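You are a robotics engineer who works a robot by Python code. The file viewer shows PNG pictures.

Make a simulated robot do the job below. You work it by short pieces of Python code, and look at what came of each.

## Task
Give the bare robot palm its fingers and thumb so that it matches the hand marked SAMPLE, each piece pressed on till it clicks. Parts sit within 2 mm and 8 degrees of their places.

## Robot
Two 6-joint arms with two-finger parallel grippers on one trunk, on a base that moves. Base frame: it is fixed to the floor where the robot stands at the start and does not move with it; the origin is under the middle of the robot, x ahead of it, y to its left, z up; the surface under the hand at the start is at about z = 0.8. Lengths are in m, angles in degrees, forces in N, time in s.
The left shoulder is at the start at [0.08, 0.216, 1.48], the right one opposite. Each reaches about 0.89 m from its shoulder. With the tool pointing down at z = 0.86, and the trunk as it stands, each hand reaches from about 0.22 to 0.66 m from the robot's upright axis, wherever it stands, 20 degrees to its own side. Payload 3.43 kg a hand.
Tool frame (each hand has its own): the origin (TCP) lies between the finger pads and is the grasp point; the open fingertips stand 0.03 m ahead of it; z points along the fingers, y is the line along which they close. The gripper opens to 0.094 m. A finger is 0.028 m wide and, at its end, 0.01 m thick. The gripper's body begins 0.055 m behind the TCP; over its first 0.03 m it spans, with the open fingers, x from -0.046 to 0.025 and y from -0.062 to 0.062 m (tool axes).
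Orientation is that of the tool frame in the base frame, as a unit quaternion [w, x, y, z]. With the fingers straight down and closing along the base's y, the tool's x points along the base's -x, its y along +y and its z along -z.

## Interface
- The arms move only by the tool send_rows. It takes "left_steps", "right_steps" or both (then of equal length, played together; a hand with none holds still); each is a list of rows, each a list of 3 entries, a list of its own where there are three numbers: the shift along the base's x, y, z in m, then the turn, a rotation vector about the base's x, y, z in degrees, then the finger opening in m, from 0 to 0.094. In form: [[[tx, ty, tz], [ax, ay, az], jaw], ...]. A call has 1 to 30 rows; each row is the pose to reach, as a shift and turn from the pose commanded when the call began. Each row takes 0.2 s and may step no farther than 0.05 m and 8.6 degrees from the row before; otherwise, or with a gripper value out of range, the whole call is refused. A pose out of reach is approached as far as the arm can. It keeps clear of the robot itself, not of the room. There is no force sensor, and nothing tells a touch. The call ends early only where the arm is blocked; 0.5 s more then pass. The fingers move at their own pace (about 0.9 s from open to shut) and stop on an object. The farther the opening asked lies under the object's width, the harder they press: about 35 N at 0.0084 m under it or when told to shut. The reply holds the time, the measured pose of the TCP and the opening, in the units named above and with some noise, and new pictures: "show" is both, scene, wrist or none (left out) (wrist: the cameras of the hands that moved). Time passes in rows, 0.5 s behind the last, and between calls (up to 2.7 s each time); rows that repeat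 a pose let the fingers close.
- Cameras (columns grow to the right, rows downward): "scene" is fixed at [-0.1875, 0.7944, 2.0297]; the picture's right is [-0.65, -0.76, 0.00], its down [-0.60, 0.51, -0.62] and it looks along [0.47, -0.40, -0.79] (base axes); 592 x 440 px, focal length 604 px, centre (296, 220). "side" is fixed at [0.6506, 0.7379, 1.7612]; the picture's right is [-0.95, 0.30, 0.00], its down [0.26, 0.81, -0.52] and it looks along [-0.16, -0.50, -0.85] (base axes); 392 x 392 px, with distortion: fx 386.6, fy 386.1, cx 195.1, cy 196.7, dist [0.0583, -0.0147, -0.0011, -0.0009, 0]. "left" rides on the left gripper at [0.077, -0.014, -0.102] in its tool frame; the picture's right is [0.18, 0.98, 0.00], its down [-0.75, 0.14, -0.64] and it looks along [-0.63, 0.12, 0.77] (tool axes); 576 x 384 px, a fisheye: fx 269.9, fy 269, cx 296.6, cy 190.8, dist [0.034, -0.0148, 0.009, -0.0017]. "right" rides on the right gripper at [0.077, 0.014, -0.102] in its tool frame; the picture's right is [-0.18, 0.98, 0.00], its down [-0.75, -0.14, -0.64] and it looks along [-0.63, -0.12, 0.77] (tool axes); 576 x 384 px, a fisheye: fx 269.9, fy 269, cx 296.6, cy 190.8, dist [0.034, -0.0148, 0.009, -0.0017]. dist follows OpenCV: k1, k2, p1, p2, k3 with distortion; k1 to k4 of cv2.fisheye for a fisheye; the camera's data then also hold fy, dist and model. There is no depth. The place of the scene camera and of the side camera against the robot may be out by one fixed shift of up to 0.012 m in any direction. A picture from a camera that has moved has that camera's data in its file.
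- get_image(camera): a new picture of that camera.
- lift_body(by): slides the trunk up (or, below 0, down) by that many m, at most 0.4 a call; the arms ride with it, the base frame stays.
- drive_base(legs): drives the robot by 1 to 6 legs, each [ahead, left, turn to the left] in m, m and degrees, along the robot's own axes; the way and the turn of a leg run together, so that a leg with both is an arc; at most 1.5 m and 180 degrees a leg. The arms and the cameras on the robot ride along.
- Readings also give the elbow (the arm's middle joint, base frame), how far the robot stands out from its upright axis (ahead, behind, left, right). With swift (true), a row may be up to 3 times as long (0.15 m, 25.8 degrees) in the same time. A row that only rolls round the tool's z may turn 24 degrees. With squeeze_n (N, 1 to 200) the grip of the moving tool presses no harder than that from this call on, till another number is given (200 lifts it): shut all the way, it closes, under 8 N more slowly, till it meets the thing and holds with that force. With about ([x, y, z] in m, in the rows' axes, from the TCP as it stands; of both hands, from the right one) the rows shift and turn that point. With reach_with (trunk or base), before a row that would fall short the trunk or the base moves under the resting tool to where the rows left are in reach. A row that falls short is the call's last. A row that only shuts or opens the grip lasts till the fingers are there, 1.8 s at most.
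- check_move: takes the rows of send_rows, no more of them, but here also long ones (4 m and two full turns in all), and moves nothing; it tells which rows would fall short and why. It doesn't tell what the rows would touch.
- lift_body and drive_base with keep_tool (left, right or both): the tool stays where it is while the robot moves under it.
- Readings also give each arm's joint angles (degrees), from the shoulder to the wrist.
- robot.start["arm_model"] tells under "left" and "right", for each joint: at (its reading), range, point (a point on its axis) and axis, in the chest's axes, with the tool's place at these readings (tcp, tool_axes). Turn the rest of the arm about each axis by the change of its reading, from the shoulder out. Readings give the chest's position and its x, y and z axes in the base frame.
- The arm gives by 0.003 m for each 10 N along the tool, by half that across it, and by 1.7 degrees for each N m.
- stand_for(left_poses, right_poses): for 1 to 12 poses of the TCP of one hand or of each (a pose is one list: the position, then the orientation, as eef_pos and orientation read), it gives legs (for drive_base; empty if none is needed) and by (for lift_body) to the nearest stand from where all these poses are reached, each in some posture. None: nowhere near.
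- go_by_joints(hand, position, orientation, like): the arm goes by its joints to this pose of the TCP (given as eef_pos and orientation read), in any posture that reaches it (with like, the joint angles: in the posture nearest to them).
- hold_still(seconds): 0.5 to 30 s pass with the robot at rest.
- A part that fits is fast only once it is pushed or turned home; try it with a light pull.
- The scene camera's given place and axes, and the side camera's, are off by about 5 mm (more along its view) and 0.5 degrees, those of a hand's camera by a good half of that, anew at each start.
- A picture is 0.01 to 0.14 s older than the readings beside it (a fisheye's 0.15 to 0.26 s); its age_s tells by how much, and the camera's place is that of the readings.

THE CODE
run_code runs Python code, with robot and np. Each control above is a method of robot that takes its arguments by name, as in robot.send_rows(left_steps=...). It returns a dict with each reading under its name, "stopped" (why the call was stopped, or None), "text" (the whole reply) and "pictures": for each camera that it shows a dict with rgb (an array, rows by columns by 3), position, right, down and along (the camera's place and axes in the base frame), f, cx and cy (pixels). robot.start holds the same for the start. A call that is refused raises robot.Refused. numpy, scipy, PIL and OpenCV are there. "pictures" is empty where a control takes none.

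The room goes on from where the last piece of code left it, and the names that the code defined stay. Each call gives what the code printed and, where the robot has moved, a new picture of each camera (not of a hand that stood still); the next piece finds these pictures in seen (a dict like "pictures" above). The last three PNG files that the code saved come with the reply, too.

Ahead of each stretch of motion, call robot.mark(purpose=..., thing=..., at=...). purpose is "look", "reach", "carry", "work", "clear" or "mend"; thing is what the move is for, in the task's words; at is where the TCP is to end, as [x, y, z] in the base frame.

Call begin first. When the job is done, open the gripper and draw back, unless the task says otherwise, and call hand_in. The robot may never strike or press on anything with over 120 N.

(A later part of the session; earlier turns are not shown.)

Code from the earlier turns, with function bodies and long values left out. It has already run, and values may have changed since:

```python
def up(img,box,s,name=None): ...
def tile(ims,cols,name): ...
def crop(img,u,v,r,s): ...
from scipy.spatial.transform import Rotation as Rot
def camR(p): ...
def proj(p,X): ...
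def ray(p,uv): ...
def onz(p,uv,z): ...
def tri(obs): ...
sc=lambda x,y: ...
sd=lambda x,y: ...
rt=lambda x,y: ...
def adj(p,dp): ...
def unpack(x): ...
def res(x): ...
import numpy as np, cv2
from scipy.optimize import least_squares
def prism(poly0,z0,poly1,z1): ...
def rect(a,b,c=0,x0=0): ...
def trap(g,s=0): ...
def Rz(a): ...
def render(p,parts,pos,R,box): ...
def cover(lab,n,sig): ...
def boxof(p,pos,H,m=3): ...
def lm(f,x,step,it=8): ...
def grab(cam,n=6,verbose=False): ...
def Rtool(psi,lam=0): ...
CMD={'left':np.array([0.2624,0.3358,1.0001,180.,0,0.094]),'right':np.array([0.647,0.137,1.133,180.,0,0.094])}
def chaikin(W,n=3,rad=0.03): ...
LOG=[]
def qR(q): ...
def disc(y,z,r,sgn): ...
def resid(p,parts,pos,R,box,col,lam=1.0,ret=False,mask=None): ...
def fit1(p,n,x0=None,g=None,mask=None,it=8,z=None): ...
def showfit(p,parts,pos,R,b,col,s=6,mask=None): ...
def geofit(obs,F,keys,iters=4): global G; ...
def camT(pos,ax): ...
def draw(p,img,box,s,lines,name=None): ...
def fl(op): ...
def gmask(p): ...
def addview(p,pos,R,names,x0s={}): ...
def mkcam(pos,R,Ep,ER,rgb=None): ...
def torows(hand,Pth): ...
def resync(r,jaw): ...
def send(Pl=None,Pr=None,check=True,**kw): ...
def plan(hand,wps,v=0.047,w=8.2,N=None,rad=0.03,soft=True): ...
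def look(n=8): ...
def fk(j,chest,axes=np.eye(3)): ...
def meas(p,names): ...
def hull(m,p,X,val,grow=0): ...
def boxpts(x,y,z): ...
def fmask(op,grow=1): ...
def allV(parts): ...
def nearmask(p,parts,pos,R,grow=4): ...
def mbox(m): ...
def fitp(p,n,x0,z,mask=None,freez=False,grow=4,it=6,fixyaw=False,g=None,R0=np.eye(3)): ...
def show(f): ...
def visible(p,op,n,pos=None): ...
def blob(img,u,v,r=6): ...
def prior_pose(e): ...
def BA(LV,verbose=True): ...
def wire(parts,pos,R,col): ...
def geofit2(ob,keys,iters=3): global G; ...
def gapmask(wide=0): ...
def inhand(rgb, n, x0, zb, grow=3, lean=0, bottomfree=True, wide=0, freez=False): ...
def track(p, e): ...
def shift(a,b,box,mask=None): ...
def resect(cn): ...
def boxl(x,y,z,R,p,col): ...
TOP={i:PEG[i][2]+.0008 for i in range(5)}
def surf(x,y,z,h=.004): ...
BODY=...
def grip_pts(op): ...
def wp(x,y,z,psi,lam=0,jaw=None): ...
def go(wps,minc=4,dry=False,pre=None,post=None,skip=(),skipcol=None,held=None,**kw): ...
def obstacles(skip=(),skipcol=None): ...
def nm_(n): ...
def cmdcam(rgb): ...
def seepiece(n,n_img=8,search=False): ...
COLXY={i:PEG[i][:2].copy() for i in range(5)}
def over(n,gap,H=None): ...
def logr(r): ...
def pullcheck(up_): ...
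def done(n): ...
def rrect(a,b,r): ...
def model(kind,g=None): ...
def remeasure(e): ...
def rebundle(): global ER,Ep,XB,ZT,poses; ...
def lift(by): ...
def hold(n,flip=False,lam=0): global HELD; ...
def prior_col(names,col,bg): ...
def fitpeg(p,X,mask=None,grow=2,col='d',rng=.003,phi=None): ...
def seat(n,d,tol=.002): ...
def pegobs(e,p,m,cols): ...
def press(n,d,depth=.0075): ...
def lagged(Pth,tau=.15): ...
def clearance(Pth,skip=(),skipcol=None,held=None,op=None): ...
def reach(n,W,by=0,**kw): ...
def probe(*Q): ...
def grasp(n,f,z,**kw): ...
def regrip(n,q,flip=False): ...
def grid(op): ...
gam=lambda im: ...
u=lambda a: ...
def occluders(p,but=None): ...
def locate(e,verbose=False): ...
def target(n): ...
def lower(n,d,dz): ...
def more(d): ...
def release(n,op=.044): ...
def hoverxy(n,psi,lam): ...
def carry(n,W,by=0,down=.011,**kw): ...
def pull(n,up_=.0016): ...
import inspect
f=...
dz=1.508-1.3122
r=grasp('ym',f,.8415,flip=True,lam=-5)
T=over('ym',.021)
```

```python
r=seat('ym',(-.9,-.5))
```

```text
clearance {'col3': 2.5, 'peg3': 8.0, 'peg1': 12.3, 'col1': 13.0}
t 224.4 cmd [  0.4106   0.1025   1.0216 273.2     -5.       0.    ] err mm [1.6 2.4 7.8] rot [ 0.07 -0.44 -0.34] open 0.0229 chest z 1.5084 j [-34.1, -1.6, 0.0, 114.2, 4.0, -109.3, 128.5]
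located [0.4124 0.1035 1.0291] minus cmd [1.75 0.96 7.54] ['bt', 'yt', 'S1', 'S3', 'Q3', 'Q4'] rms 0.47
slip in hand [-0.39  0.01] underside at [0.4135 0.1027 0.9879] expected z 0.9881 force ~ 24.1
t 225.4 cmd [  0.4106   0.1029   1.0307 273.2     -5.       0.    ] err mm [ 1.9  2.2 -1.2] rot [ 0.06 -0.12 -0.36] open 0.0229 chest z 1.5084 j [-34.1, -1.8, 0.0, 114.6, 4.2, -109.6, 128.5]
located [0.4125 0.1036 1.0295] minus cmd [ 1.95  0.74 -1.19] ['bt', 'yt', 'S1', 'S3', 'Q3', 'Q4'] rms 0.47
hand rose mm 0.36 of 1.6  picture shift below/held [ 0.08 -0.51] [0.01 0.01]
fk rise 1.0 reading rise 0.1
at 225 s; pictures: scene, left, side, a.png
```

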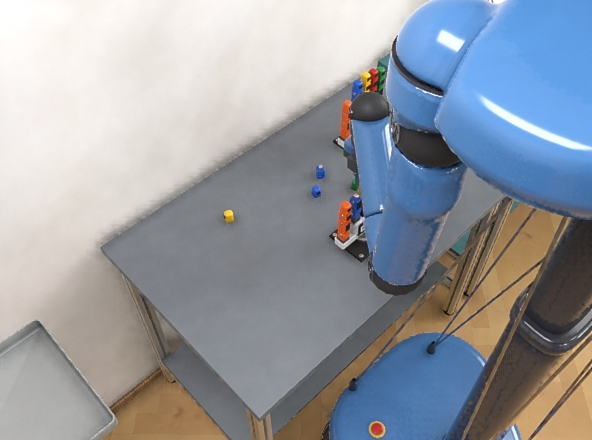

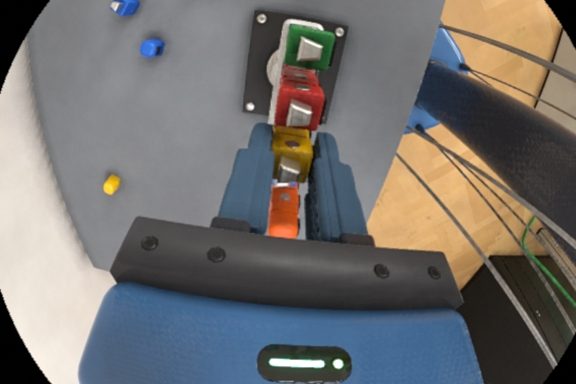

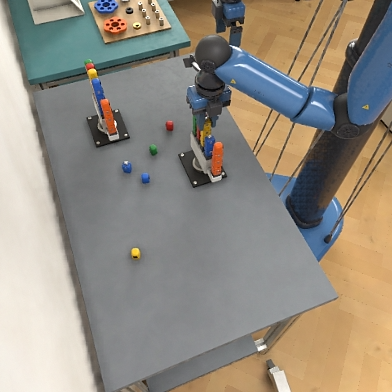

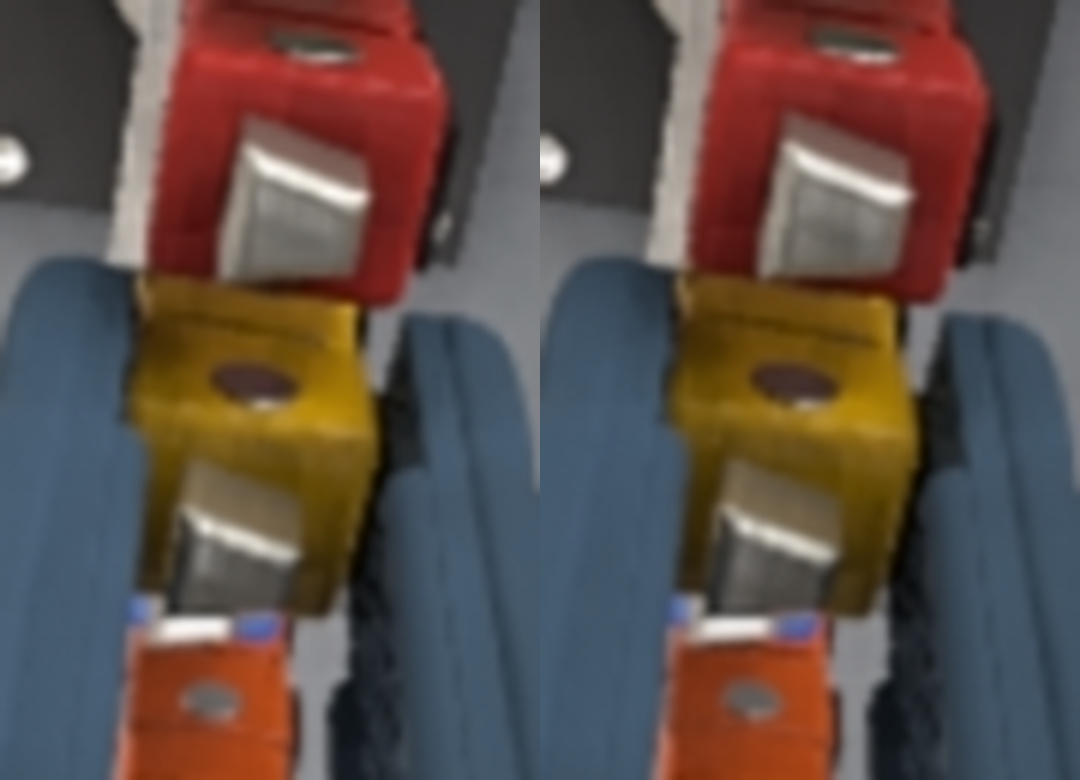

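```python
h=hoverxy('bm',242,5);by=-.125
sv=CMD['left'].copy();svT=dict(TOP)
W=[wp(.411,.112,1.07,273.2,-10,.044),wp(.48,.11,1.068,266,-6,.044),wp(.57,.07,1.035,250,2,.044),wp(*h,.885-by,242,5,.044)]
p1=probe(*W,wp(*h,.8395-by,242,5,.044));print(p1)
TOP[2]=1.0277;CMD['left'][5]=.044
P_=plan('left',W,rad=.02);print(len(P_),clearance(P_));print(robot.check_move(left_steps=torows('left',P_))['text'])
CMD['left']=np.array(W[-1]);print(clearance(np.array([wp(*h,z,242,5,.044) for z in np.linspace(1.0,.8415,8)]),skip=['bm']))
CMD['left']=sv.copy();TOP.update(svT)
```

```text
every row is in reach
9 {'peg2': 3.1, 'col2': 6.7, 'col3': 7.5, 'peg3': 15.5}
every row is in reach
{'sample': 7.4, 'bt': 16.1, 'gt': 55.9, 'col4': 143.5}
at 225 s; pictures: scene, side
```

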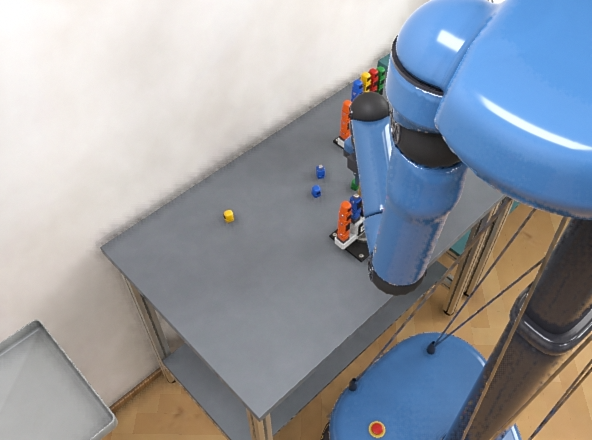

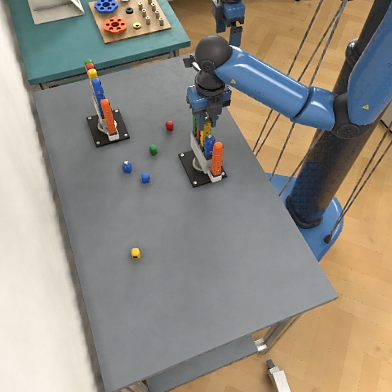

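```python
print(BODY.min(0),BODY.max(0),len(BODY))
R=Rtool(242,5)
X=np.vstack([grip_pts(.044)@R.T+np.r_[h,z] for z in (.8415,.885,.95)])
c,ph,hs=obstacles()['sample'];d=np.abs((X-c)@Rz(np.radians(ph)))-hs;dd=np.linalg.norm(np.maximum(d,0),axis=1)
k=dd.argmin();print(X[k],grip_pts(.044)[k%len(grip_pts(.044))],dd[k])
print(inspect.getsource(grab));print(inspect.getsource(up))
ps=grab('scene',6);pd=grab('side',6)
tile([up(ps['rgb'],(310,55,410,175),6),up(pd['rgb'],(65,45,165,165),6)],2,'a.png')
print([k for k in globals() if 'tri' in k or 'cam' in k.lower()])
```

```text
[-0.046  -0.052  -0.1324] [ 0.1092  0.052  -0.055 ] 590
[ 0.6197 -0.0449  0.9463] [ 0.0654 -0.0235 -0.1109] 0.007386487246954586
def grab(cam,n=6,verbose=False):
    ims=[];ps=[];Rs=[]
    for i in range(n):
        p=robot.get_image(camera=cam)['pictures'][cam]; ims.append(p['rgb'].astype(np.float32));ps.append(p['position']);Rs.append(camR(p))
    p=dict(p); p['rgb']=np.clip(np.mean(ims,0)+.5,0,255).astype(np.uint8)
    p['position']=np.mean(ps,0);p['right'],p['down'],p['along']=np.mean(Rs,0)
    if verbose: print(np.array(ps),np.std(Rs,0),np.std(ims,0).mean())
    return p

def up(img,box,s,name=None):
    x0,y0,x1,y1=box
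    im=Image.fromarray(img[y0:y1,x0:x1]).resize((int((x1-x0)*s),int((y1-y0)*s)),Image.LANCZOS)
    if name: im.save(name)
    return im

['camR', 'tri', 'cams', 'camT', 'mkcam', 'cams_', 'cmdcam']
at 225 s; pictures: a.png
```

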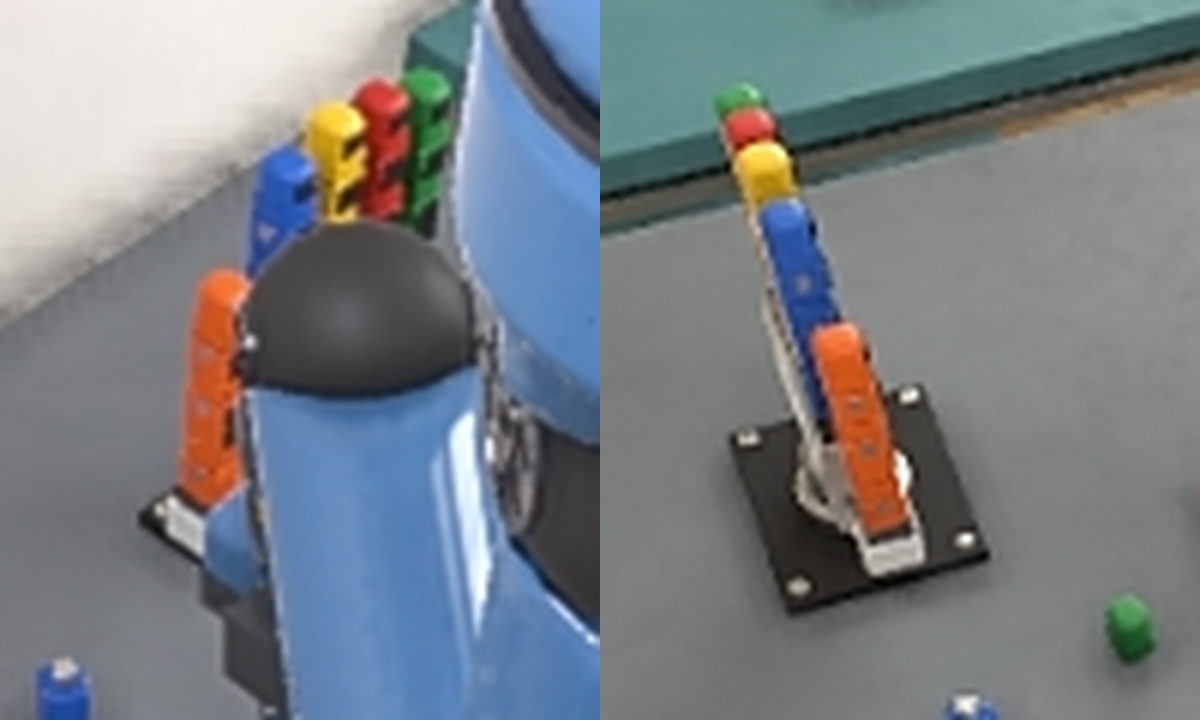

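```python
# ray/plane at z of thumb top
def hit(p,uv,z):
    s=least_squares(lambda x:(proj(p,np.r_[x,z])[0]-uv),[.6,0.]);return s.x
for nm,p,uv in (('scene',ps,(310+225/6-.5,55+280/6-.5)),('side',pd,(65+238/6-.5,45+335/6-.5))):
    print(nm,hit(p,np.array(uv),.996),'own thumb px',proj(p,np.r_[COLXY[0],.996])[0])
tile([up(ps['rgb'],(325,185,375,255),8),up(pd['rgb'],(190,125,240,195),8)],2,'a.png')
```

```text
scene [ 0.6352 -0.0828] own thumb px [335.9378 203.7746]
side [ 0.6507 -0.0751] own thumb px [220.4139 146.9447]
at 225 s; pictures: a.png
```

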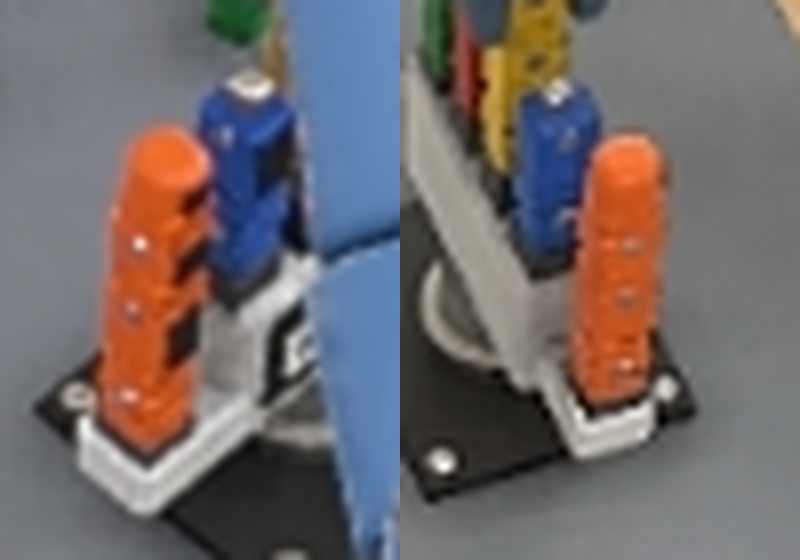

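```python
for nm,p,uv,uo in (('scene',ps,(310+225/6-.5,55+283/6-.5),(325+168/8-.5,185+145/8-.5)),('side',pd,(65+238/6-.5,45+337/6-.5),(190+228/8-.5,125+152/8-.5))):
    print(nm,hit(p,np.array(uv),.996)-hit(p,np.array(uo),.996)+COLXY[0])
```

```text
scene [ 0.6452 -0.0631]
side [ 0.6488 -0.0616]
at 225 s; pictures: none, as the robot has not moved
```

```python
W=[wp(.410,.128,1.07,273.2,-11,.044),wp(.48,.125,1.068,266,-6,.044),wp(.57,.075,1.035,250,2,.044),wp(*h,.885-by,242,5,.044)]
TOP[2]=1.0277;CMD['left'][5]=.044
P_=plan('left',W,rad=.015);cl=clearance(P_);t_=robot.check_move(left_steps=torows('left',P_))['text'];print(len(P_),cl,t_)
CMD['left']=sv.copy();TOP.update(svT)
if 'every' in t_ and min(cl.values())>5:
    done('ym');release('ym')
    f=reach('bm',W,by=by,rad=.015)
```

```text
10 {'col2': 6.7, 'col3': 7.7, 'peg2': 8.0, 'peg3': 16.9} every row is in reach
column 2 top 1.0275 [('yk', True, array([0.4139, 0.1025])), ('yl', True, array([0.4135, 0.1027])), ('ym', True, array([0.4135, 0.1027]))]
t 226.5 cmd [  0.4106   0.1028   1.0286 273.2     -5.       0.044 ] err mm [3.4 1.4 1.3] rot [ 0.14 -0.17  0.22] open 0.0439 chest z 1.5085 j [-34.1, -1.6, 0.0, 114.4, 4.1, -109.5, 129.0]
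free offset [3.38 0.49 1.19] ['bt', 'yt', 'S1', 'S3'] -> the pull was mm 2.38
rows 10 clearance {'col2': 6.7, 'col3': 7.6, 'peg2': 7.7, 'peg3': 16.9}
t 229.0 cmd [  0.6341   0.0321   1.01   242.       5.       0.044 ] err mm [ 3.6  1.  -0.5] rot [-0.01 -0.08 -0.1 ] open 0.0439 chest z 1.5085 j [-30.5, 38.3, 0.0, 52.7, -5.0, -90.9, 92.4]
t 231.0 lift -0.125 err [4.4 0.9 0.5] chest 1.3824 [-0.714, 0.126]
bm seen at [  0.6309   0.0318 332.4007] map [  0.6349   0.0337 331.6997] rms 8.4
at 231 s; pictures: scene, right, left, side, a.png
```

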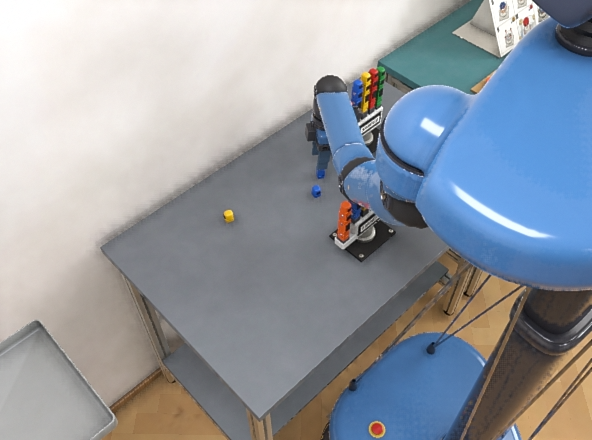

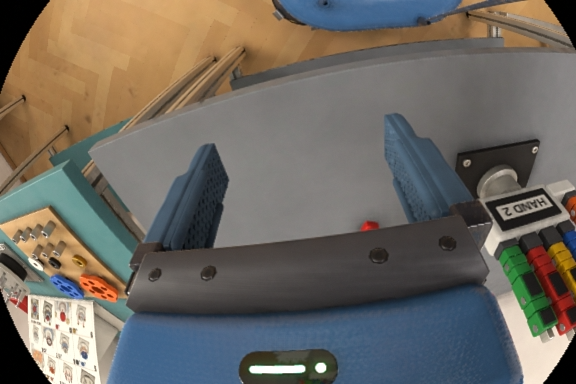

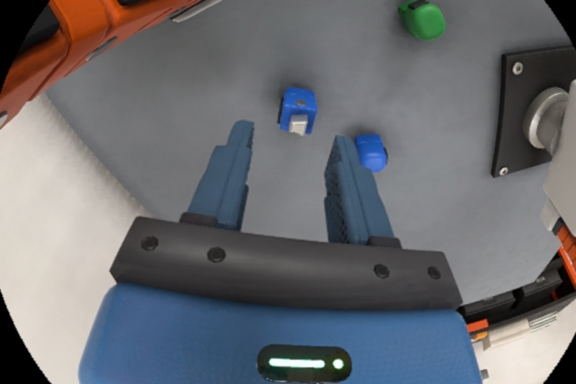

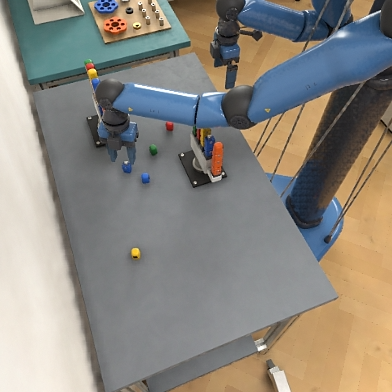

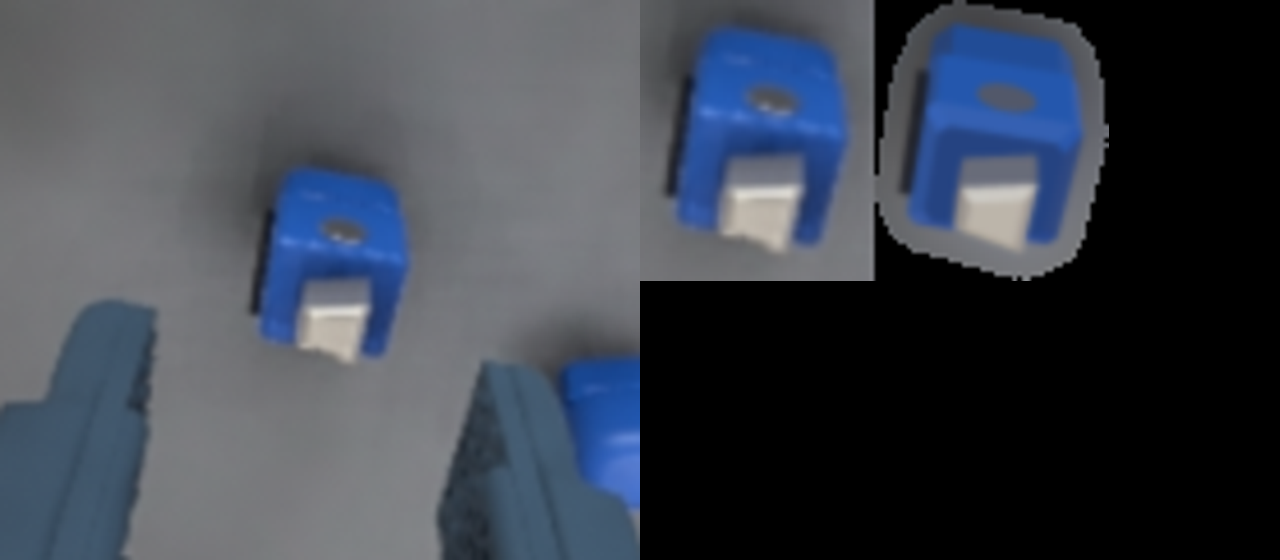

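```python
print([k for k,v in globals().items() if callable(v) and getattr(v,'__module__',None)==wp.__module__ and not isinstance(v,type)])
print(robot.start['arm_model']['left'])
r=robot.get_image(camera='side');print(r['text'][:1500])
pd=grab('side',6);ps=grab('scene',6)
tile([up(pd['rgb'],(90,60,290,200),4),up(ps['rgb'],(290,70,440,260),3)],2,'a.png')
```

```text
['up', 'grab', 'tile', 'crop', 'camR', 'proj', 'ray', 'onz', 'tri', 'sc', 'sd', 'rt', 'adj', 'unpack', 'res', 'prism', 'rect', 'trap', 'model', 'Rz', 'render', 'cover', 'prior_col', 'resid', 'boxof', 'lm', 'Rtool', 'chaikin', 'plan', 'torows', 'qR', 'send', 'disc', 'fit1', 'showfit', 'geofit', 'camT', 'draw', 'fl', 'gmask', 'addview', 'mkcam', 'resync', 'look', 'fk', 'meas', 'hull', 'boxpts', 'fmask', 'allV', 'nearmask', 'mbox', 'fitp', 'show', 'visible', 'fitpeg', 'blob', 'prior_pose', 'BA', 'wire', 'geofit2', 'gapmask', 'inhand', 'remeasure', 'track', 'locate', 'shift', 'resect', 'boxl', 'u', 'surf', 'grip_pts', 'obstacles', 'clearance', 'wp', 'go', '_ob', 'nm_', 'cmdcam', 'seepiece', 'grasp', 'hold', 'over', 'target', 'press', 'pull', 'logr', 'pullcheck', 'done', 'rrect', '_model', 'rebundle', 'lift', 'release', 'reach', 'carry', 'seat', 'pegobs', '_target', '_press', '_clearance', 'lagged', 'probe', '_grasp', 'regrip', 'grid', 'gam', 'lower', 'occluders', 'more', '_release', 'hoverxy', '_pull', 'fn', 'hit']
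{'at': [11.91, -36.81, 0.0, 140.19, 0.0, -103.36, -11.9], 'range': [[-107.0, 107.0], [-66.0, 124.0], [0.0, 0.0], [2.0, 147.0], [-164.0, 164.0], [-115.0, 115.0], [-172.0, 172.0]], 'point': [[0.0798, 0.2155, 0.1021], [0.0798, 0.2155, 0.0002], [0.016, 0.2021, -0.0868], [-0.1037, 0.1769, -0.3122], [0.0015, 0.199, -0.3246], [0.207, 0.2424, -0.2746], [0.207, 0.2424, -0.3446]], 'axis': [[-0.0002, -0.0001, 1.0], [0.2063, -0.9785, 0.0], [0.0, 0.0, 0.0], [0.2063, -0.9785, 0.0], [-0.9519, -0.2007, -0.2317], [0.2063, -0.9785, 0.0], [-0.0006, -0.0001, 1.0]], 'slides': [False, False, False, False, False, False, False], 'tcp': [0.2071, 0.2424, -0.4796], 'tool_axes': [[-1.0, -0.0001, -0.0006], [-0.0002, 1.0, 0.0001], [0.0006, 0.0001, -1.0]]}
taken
at 231 s; pictures: a.png
```

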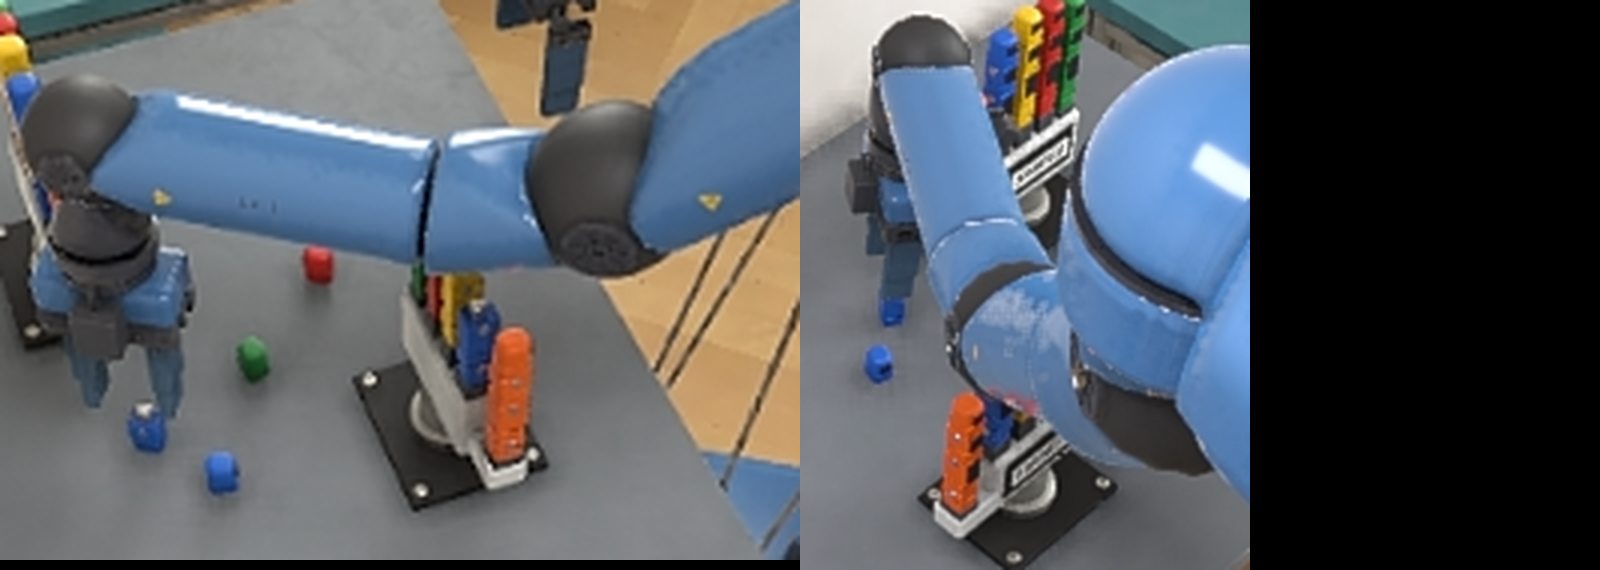

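```python
AM=robot.start['arm_model']['left']
def armpts(j,chest,yaw=None):
    P=[np.array(p,float) for p in AM['point']]+[np.array(AM['tcp'],float)];A=[np.array(a,float) for a in AM['axis']];Rt=np.array(AM['tool_axes']).T
    for i in range(7):
        if np.linalg.norm(A[i])<.5:continue
        R=Rot.from_rotvec(A[i]/np.linalg.norm(A[i])*np.radians(j[i]-AM['at'][i])).as_matrix()
        for k in range(i+1,8):P[k]=P[i]+R@(P[k]-P[i])
        for k in range(i+1,7):A[k]=R@A[k]
        Rt=R@Rt
    return np.array(P)@RC.T+chest,RC@Rt
e=LOG[-1];print(e['j'],e['chest'])
RC=np.eye(3)
P,Rt=armpts(e['j'],np.array(e['chest']));print(P,e['pos'],Rt,e['R'])
```

```text
[-30.4, 38.3, 0.0, 52.8, -5.0, -91.0, 92.4] [0.0559, 0.0937, 1.3824]
[[0.1357 0.3092 1.4845]
 [0.1357 0.3092 1.3826]
 [0.1938 0.2752 1.2972]
 [0.3546 0.1809 1.1211]
 [0.4428 0.129  1.0861]
 [0.6291 0.0199 1.0903]
 [0.6322 0.0251 1.0205]
 [0.6384 0.0351 0.886 ]] [0.6385 0.033  0.8855] [[-0.4661 -0.8836  0.0457]
 [-0.8804  0.4682  0.0743]
 [-0.0871 -0.0056 -0.9962]] [[-0.4691 -0.8821  0.0428]
 [-0.8792  0.471   0.0723]
 [-0.0839 -0.0038 -0.9965]]
at 231 s; pictures: none, as the robot has not moved
```

```python
def ik(q,cz,j0=None):
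    chest=np.array([.0555,.094,cz]);R=Rtool(q[3],q[4]);a=np.degrees(np.arctan2(q[1]-.309,q[0]-.136))
    def full(x):return [x[0],x[1],0,x[2],x[3],x[4],x[5]]
    def res(x):
        p,Rt=fk(full(x),chest);return np.r_[(p-q[:3])*100,Rot.from_matrix(Rt@R.T).as_rotvec()*20]
    s=least_squares(res,[a,30,65,0,-90,q[3]-180-a]);return full(s.x),chest,np.abs(s.fun).max()
def armclear(q,cz,tops=None):
    tops=tops or TOP;j,chest,err=ik(np.array(q,float),cz);P,_=armpts(j,chest)
    d=(P[5]-P[4]);d/=np.linalg.norm(d);back=P[4]+d*((P[3]-P[4])@d)
    caps=[(P[1],P[3],.06),(P[3],P[4],.052),(back+.03*d,P[5],.040),(P[5],P[6],.045)]
    out={}
    cols=[(i,np.array(COLXY[i]),tops[i]) for i in range(5)]+[('s%d'%i,np.array(COLXY[i])+[.2435,-.2335],t) for i,t in enumerate((.9964,1.036,1.044,1.039,1.03))]
    for i,xy,t in cols:
        X=np.array([np.r_[xy,t-.008-k] for k in(0,.02,.04)]);m=1
        for a,b,r in caps:
            u=np.clip((X-a)@(b-a)/((b-a)@(b-a)),0,1);m=min(m,(np.linalg.norm(X-a-u[:,None]*(b-a),axis=1)-r-.012).min())
        out[i]=round(float(m)*1000)
    return dict(sorted(out.items(),key=lambda t:t[1])[:3]),np.round(j).tolist(),round(err,2)
print('bm now',armclear(CMD['left'],1.3824))
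print('bm grip',armclear(wp(*hoverxy('bm',242,5),.8415,242,5),1.3824))
t2=dict(TOP);t2[1]=1.02
for n,psi,lam in (('gt',197,10),('rt',242,10),('bt',79.5,10),('yt',163.5,-10)):
    for cz in (1.36,1.385,1.41,1.43,1.45,1.47,1.49,1.508):
        print(n,cz,armclear(wp(*hoverxy(n,psi,lam),.8365,psi,lam),cz,t2))
```

```text
bm now ({2: 11, 3: 28, 's0': 34}, [-31.0, 38.0, 0.0, 53.0, -5.0, -91.0, 93.0], np.float64(0.0))
bm grip ({2: 6, 3: 23, 's0': 28}, [-31.0, 40.0, 0.0, 41.0, -5.0, -82.0, 94.0], np.float64(0.0))
gt 1.36 ({3: -39, 4: -29, 2: -21}, [-42.0, 23.0, 0.0, 73.0, -9.0, -91.0, 58.0], np.float64(0.0))
gt 1.385 ({3: -30, 4: -20, 2: -18}, [-42.0, 23.0, 0.0, 68.0, -9.0, -86.0, 59.0], np.float64(0.0))
gt 1.41 ({3: -20, 2: -11, 4: -11}, [-42.0, 24.0, 0.0, 63.0, -9.0, -81.0, 60.0], np.float64(0.0))
gt 1.43 ({3: -11, 4: -4, 2: -3}, [-42.0, 25.0, 0.0, 58.0, -9.0, -77.0, 60.0], np.float64(0.0))
gt 1.45 ({3: -1, 4: 4, 2: 7}, [-42.0, 26.0, 0.0, 52.0, -9.0, -73.0, 61.0], np.float64(0.0))
gt 1.47 ({3: 10, 4: 13, 2: 18}, [-42.0, 28.0, 0.0, 45.0, -9.0, -68.0, 62.0], np.float64(0.0))
gt 1.49 ({3: 22, 4: 23, 2: 31}, [-42.0, 31.0, 0.0, 35.0, -10.0, -61.0, 63.0], np.float64(0.0))
gt 1.508 ({4: 36, 3: 40, 2: 52}, [-42.0, 38.0, 0.0, 19.0, -11.0, -52.0, 65.0], np.float64(0.0))
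rt 1.36 ({4: 26, 3: 33, 2: 42}, [-54.0, 30.0, 0.0, 61.0, -9.0, -96.0, 116.0], np.float64(0.0))
rt 1.385 ({4: 32, 3: 38, 2: 45}, [-54.0, 31.0, 0.0, 55.0, -9.0, -91.0, 116.0], np.float64(0.0))
rt 1.41 ({4: 40, 3: 46, 2: 53}, [-54.0, 33.0, 0.0, 48.0, -9.0, -86.0, 117.0], np.float64(0.0))
rt 1.43 ({4: 48, 3: 56, 2: 63}, [-54.0, 34.0, 0.0, 41.0, -9.0, -80.0, 118.0], np.float64(0.0))
rt 1.45 ({4: 60, 3: 70, 2: 77}, [-54.0, 37.0, 0.0, 32.0, -9.0, -74.0, 119.0], np.float64(0.0))
rt 1.47 ({4: 80, 3: 93, 2: 108}, [-54.0, 45.0, 0.0, 12.0, -10.0, -62.0, 121.0], np.float64(0.12))
rt 1.49 ({4: 80, 3: 94, 2: 111}, [-54.0, 44.0, 0.0, 12.0, -10.0, -59.0, 121.0], np.float64(0.65))
rt 1.508 ({4: 80, 3: 94, 2: 112}, [-54.0, 42.0, 0.0, 12.0, -10.0, -56.0, 122.0], np.float64(1.13))
bt 1.36 ({0: -20, 1: 10, 2: 38}, [-22.0, 24.0, 0.0, 72.0, 10.0, -94.0, -78.0], np.float64(0.0))
bt 1.385 ({0: -7, 1: 14, 2: 39}, [-22.0, 24.0, 0.0, 67.0, 10.0, -89.0, -79.0], np.float64(0.0))
bt 1.41 ({0: 9, 1: 21, 2: 43}, [-22.0, 25.0, 0.0, 61.0, 10.0, -84.0, -80.0], np.float64(0.0))
bt 1.43 ({0: 23, 1: 29, 2: 47}, [-22.0, 26.0, 0.0, 56.0, 10.0, -80.0, -80.0], np.float64(0.0))
bt 1.45 ({0: 39, 1: 39, 2: 53}, [-22.0, 27.0, 0.0, 50.0, 10.0, -76.0, -81.0], np.float64(0.0))
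bt 1.47 ({1: 50, 0: 57, 2: 61}, [-22.0, 29.0, 0.0, 43.0, 10.0, -70.0, -82.0], np.float64(0.0))
bt 1.49 ({1: 65, 2: 73, 0: 80}, [-22.0, 33.0, 0.0, 32.0, 11.0, -64.0, -84.0], np.float64(0.0))
bt 1.508 ({1: 90, 2: 93, 3: 108}, [-22.0, 41.0, 0.0, 12.0, 12.0, -52.0, -86.0], np.float64(0.08))
yt 1.36 ({0: 108, 1: 130, 2: 152}, [-1.0, 41.0, 0.0, 42.0, -3.0, -93.0, -16.0], np.float64(0.0))
yt 1.385 ({0: 129, 1: 145, 2: 166}, [-1.0, 44.0, 0.0, 33.0, -3.0, -86.0, -15.0], np.float64(0.0))
yt 1.41 ({0: 164, 1: 173, 2: 191}, [-1.0, 51.0, 0.0, 12.0, -3.0, -73.0, -15.0], np.float64(0.14))
yt 1.43 ({0: 167, 1: 175, 2: 192}, [-1.0, 50.0, 0.0, 12.0, -3.0, -70.0, -15.0], np.float64(0.68))
yt 1.45 ({0: 170, 1: 178, 2: 195}, [-1.0, 48.0, 0.0, 12.0, -3.0, -67.0, -15.0], np.float64(1.24))
yt 1.47 ({0: 174, 1: 181, 2: 198}, [-1.0, 47.0, 0.0, 12.0, -3.0, -64.0, -15.0], np.float64(1.8))
yt 1.49 ({0: 180, 1: 185, 2: 201}, [-1.0, 45.0, 0.0, 12.0, -3.0, -60.0, -15.0], np.float64(2.36))
yt 1.508 ({0: 185, 1: 190, 2: 206}, [-1.0, 44.0, 0.0, 12.0, -3.0, -58.0, -14.0], np.float64(2.87))
at 231 s; pictures: none, as the robot has not moved
```

```python
def armspheres(P):
    S=[]
    for a,b,ra,rb in [(P[1],P[3],.062,.052),(P[3],P[4],.052,.040),(P[4],P[5],.040,.038),(P[5],P[6],.042,.042)]:
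        for t in np.linspace(0,1,25):S.append(np.r_[a+(b-a)*t,ra+(rb-ra)*t])
    return np.array(S)
def armclear(q,cz,tops=None,full=True):
    tops=tops or TOP;j,chest,err=ik(np.array(q,float),cz);P,_=armpts(j,chest);S=armspheres(P);out={}
    cols=[(i,np.array(COLXY[i]),tops[i]) for i in range(5)]+[('s%d'%i,np.array(COLXY[i])+[.2435,-.2335],t) for i,t in enumerate((.9964,1.036,1.044,1.039,1.03))]
    for i,xy,t in cols:
        m=1
        for hs,top in (((.006,.006),t),((.0125,.010),t-.008)):
            d=np.abs(S[:,:3]-np.r_[xy,top-.1])-np.r_[hs,.1];m=min(m,(np.linalg.norm(np.maximum(d,0),axis=1)-S[:,3]).min())
        out[i]=round(float(m)*1000)
    return (dict(sorted(out.items(),key=lambda t:t[1])[:3]),np.round(j).tolist(),round(float(err),2)) if full else min(out.values())
for cz in(1.3824,1.40,1.41,1.42):
    print(cz,[armclear(wp(*hoverxy('bm',242,5),z,242,5),cz,full=False) for z in(.885,.87,.855,.8415)],armclear(wp(*hoverxy('bm',242,5),.8415,242,5),cz))
P,_=armpts(e['j'],np.array(e['chest']));S=armspheres(P)
off=np.array((190+228/8-.5,125+152/8-.5))-proj(pd,np.r_[COLXY[0],.996])[0]
from PIL import ImageDraw
im=up(pd['rgb'],(90,50,310,200),5);dr=ImageDraw.Draw(im)
for s in S[::3]:
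    uv=(proj(pd,s[:3])[0]+off+.5-[90,50])*5;rr=s[3]*386/((s[:3]-pd['position'])@pd['along'])*5
    dr.ellipse([uv[0]-rr,uv[1]-rr,uv[0]+rr,uv[1]+rr],outline=(255,255,0))
im.save('a.png')
```

```text
1.3824 [24, 21, 19, 19] ({2: 19, 's0': 31, 3: 34}, [-31.0, 40.0, 0.0, 41.0, -5.0, -82.0, 94.0], 0.0)
1.4 [37, 34, 32, 31] ({'s0': 31, 2: 36, 3: 48}, [-31.0, 42.0, 0.0, 34.0, -5.0, -76.0, 94.0], 0.0)
1.41 [38, 34, 32, 31] ({'s0': 31, 2: 49, 3: 59}, [-31.0, 44.0, 0.0, 28.0, -5.0, -73.0, 94.0], 0.0)
1.42 [38, 34, 32, 31] ({'s0': 31, 2: 69, 's1': 69}, [-31.0, 48.0, 0.0, 19.0, -5.0, -67.0, 95.0], 0.0)
at 231 s; pictures: a.png
```

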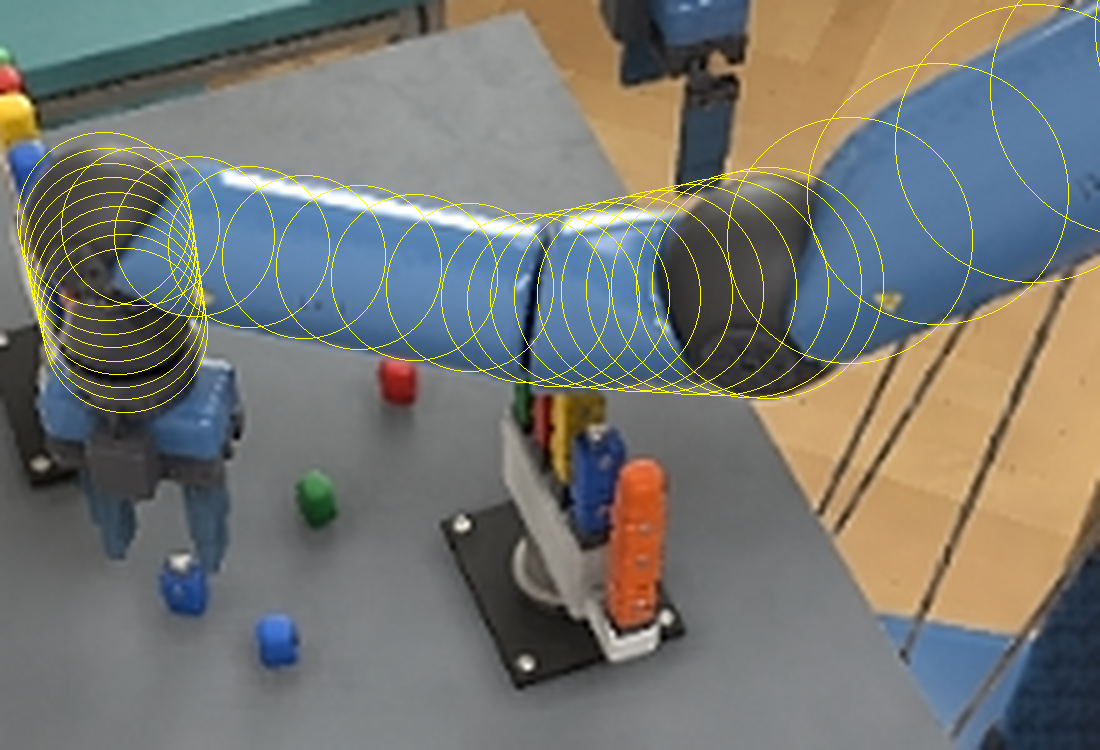

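```python
r=grasp('bm',f,.8415,flip=False,lam=5)
if not r['stopped']:
    hold('bm',flip=False,lam=5)
    T=over('bm',.021);print(T)
    dz=.125
    W=[wp(.60,.10,1.03,205,5),wp(.50,.15,T[2],120,5),wp(.455,.137,T[2],95,5),T]
    print(probe(*[np.array(w)-[0,0,dz,0,0,0] for w in W]))
    print(ik(np.array(T),1.5075))
```

```text
rows 5 clearance {'sample': 7.5, 'bt': 16.3, 'gt': 51.7, 'col4': 140.3}
t 233.1 cmd [  0.6307   0.0299   0.8415 242.4007   5.       0.    ] err mm [4.  1.7 0.5] rot [-0.12 -0.17  0.07] open 0.0228 chest z 1.3824 j [-30.8, 40.2, 0.0, 41.4, -5.0, -81.7, 94.1]
located [0.6352 0.0297 0.8425] minus cmd [ 4.53 -0.22  1.04] ['gt', 'S3'] rms 1.13
zb cmd/located 0.0413 0.0427 in hand [  2.1276   0.7594 -41.6873] free z [  4.008    1.1106 -44.0369] inner [  2.0752   0.7995 -41.6873] rms 10.0 opening 0.0228
[np.float64(0.41088853949891696), np.float64(0.13339211972981516), np.float64(1.052472254801172), 93.19999999999999, 5, 0]
every row is in reach
([np.float64(-29.972568557206937), np.float64(-3.023869338442618), 0, np.float64(120.33586294252244), np.float64(4.605100178321621), np.float64(-114.51041841105759), np.float64(-54.81152813594283)], array([0.0555, 0.094 , 1.5075]), np.float64(5.090372567906343e-12))
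at 233 s; pictures: scene, left, side, a.png
```

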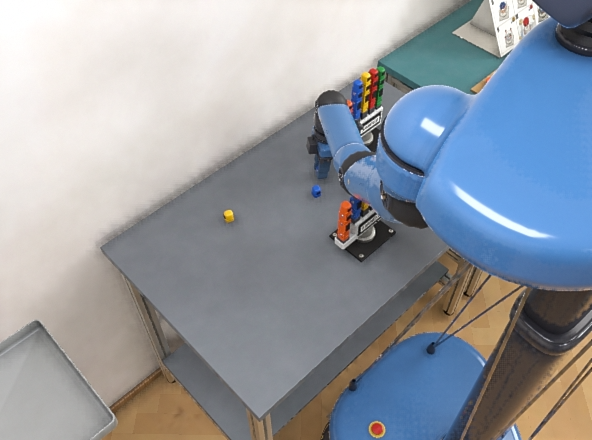

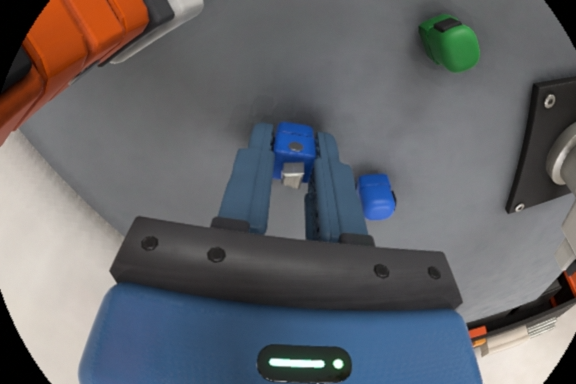

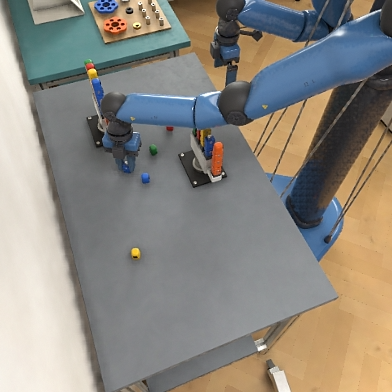

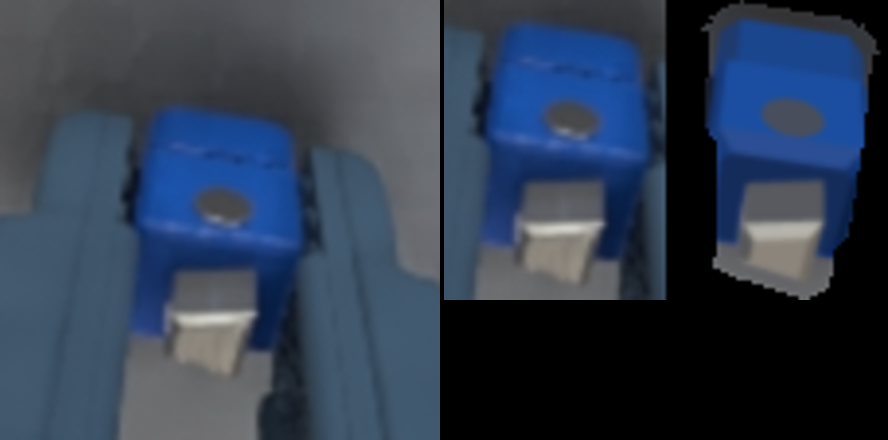

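```python
T=over('bm',.019);T[0]-=.002
o=carry('bm',[wp(.60,.10,1.02,205,5),wp(.52,.15,T[2],125,5),wp(.455,.141,T[2],95,5),T],by=.125,down=.009,rad=.03)
```

```text
t 235.2 lift 0.125 err [ 3.1  2.4 -0.1] chest 1.5076 [-0.839, 0.001]
rows 24 clearance {'col2': 4.6, 'peg2': 9.6, 'peg1': 10.0, 'sample': 17.8}
t 240.1 cmd [ 0.4089  0.1334  1.0415 93.2     5.      0.    ] err mm [ 3.5  1.  -0.4] rot [-0.2   0.3   0.03] open 0.0228 chest z 1.5076 j [-29.3, -3.7, 0.0, 119.0, 4.9, -112.7, -55.3]
slip in hand mm [0.56 0.19] opening 0.0228
located [0.4113 0.1354 1.0408] minus cmd [ 2.39  2.   -0.64] ['bt', 'S0', 'S1', 'Q2'] rms 0.2
needed shift mm {'map': [-0.19, -1.77], 'body': [-0.31, -1.1], 'nb2': [-0.21, -1.83]} gap 0.0094
at 240 s; pictures: scene, right, left, side, b.png
```

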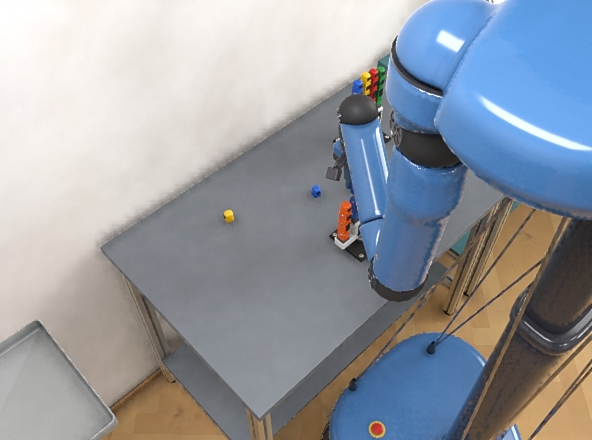

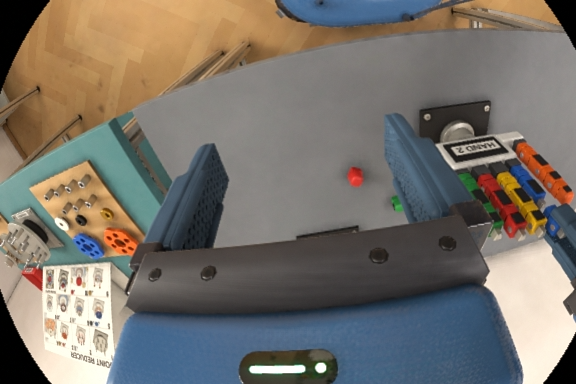

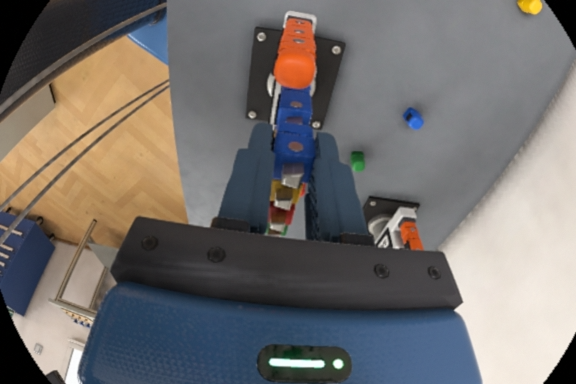

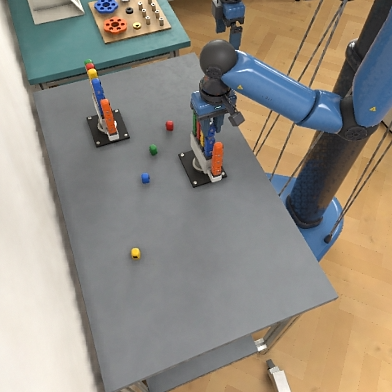

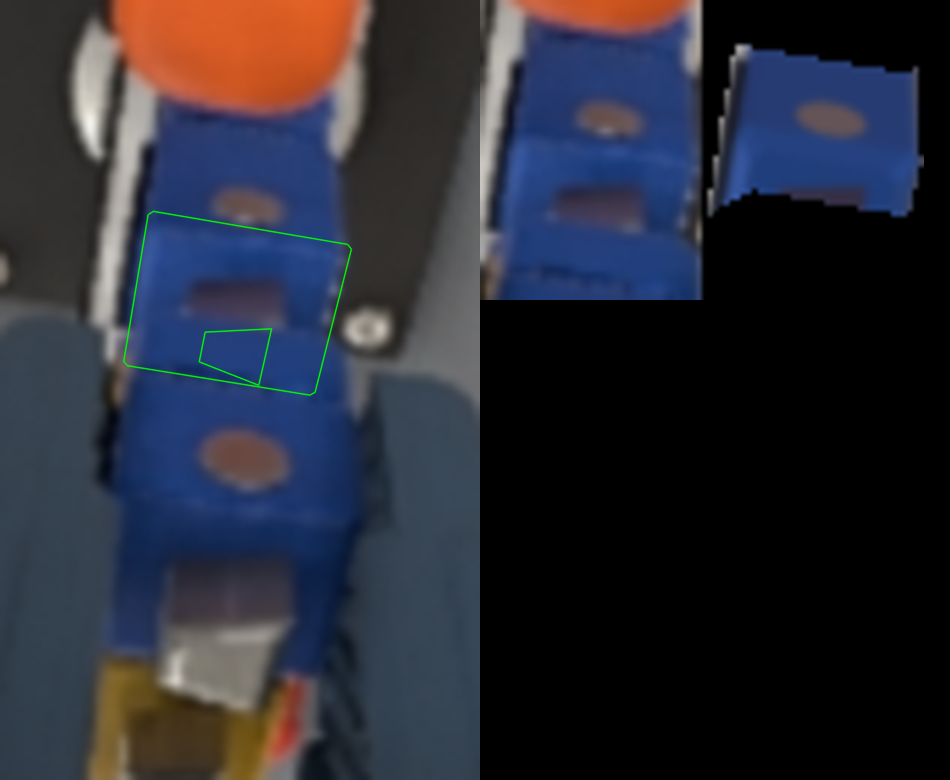

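```python
r=seat('bm',(-.35,-1.1))
```

```text
clearance {'col2': 3.2, 'peg2': 9.4, 'col0': 17.7, 'col3': 32.0}
t 241.4 cmd [ 0.4086  0.132   1.015  93.2     5.      0.    ] err mm [1.8 2.5 7.5] rot [-0.11  0.06  0.04] open 0.0228 chest z 1.5087 j [-29.6, -4.3, 0.0, 115.9, 4.6, -109.0, -55.5]
located [0.4105 0.1341 1.0219] minus cmd [1.91 2.08 6.9 ] ['bt', 'S0', 'S1'] rms 0.14
slip in hand [0.78 0.19] underside at [0.4113 0.1318 0.9802] expected z 0.9802 force ~ 25.1
t 242.6 cmd [ 0.4085  0.1324  1.0239 93.2     5.      0.    ] err mm [2.9 1.4 0.5] rot [-0.28  0.21  0.04] open 0.0228 chest z 1.5069 j [-29.5, -4.4, 0.0, 116.7, 4.8, -109.7, -55.4]
located [0.4107 0.1346 1.0251] minus cmd [2.21 2.28 1.18] ['bt', 'S0', 'S1', 'Q2'] rms 0.18
hand rose mm 3.2 of 1.6  picture shift below/held [ 0.56 -2.09] [0.   0.02]
fk rise 2.0 reading rise 1.9
at 243 s; pictures: scene, left, side, a.png
```

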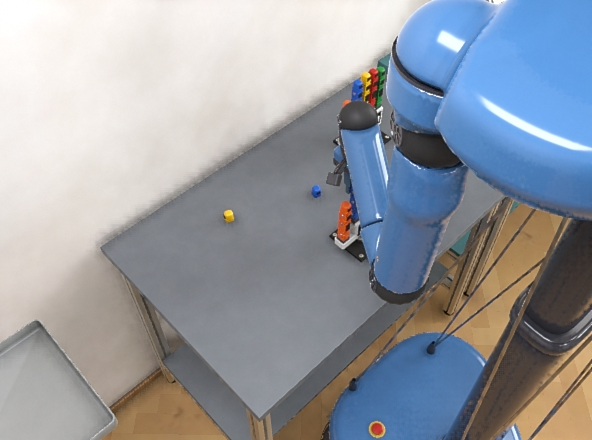

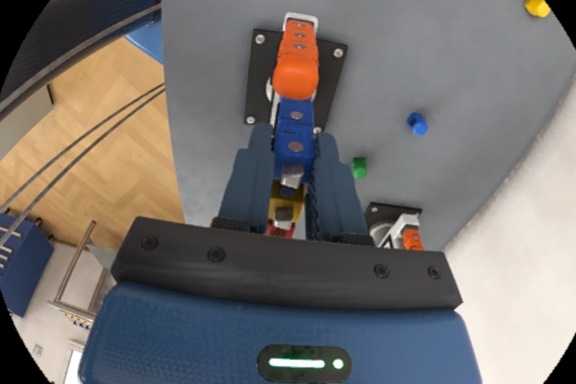

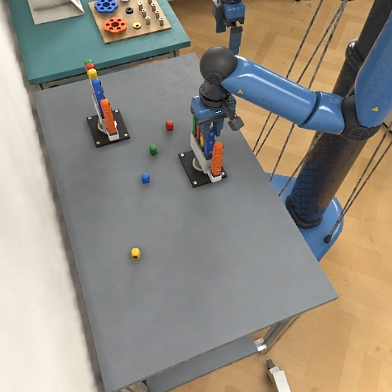

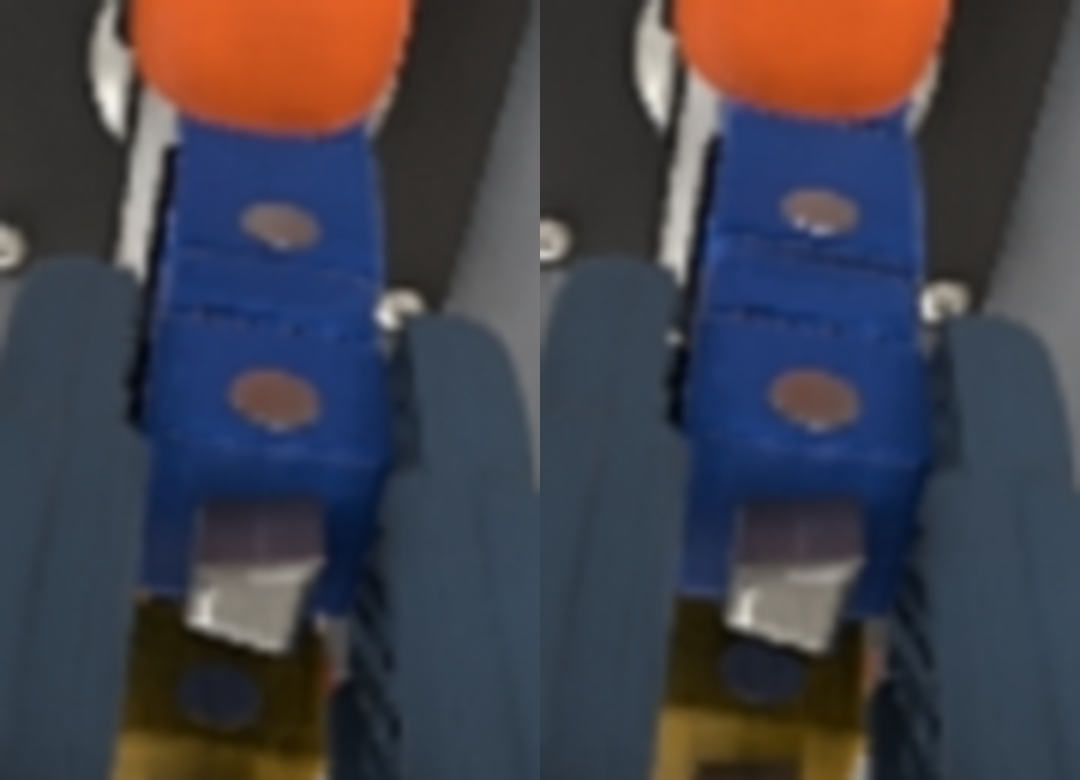

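```python
c=CMD['left'].copy();c[2]=1.039
robot.mark(purpose='mend',thing=nm_('bm'),at=[float(x) for x in c[:3]])
q=c.copy();q[2]=1.032
r=send(np.array([q,c,c,c]));o=target('bm')
```

```text
t 243.5 cmd [ 0.4085  0.1324  1.039  93.2     5.      0.    ] err mm [ 2.4  2.7 -0.5] rot [-0.28  0.21  0.04] open 0.0228 chest z 1.5069 j [-29.4, -3.8, 0.0, 118.8, 4.9, -112.4, -55.2]
slip in hand mm [0.56 0.21] opening 0.0228
located [0.4115 0.1347 1.0396] minus cmd [2.96 2.33 0.56] ['bt', 'S0', 'S1', 'Q2'] rms 0.45
needed shift mm {'map': [-0.43, -1.01], 'body': [-0.55, -0.34], 'nb2': [-0.52, -1.01]} gap 0.0081
at 244 s; pictures: scene, left, side, b.png
```

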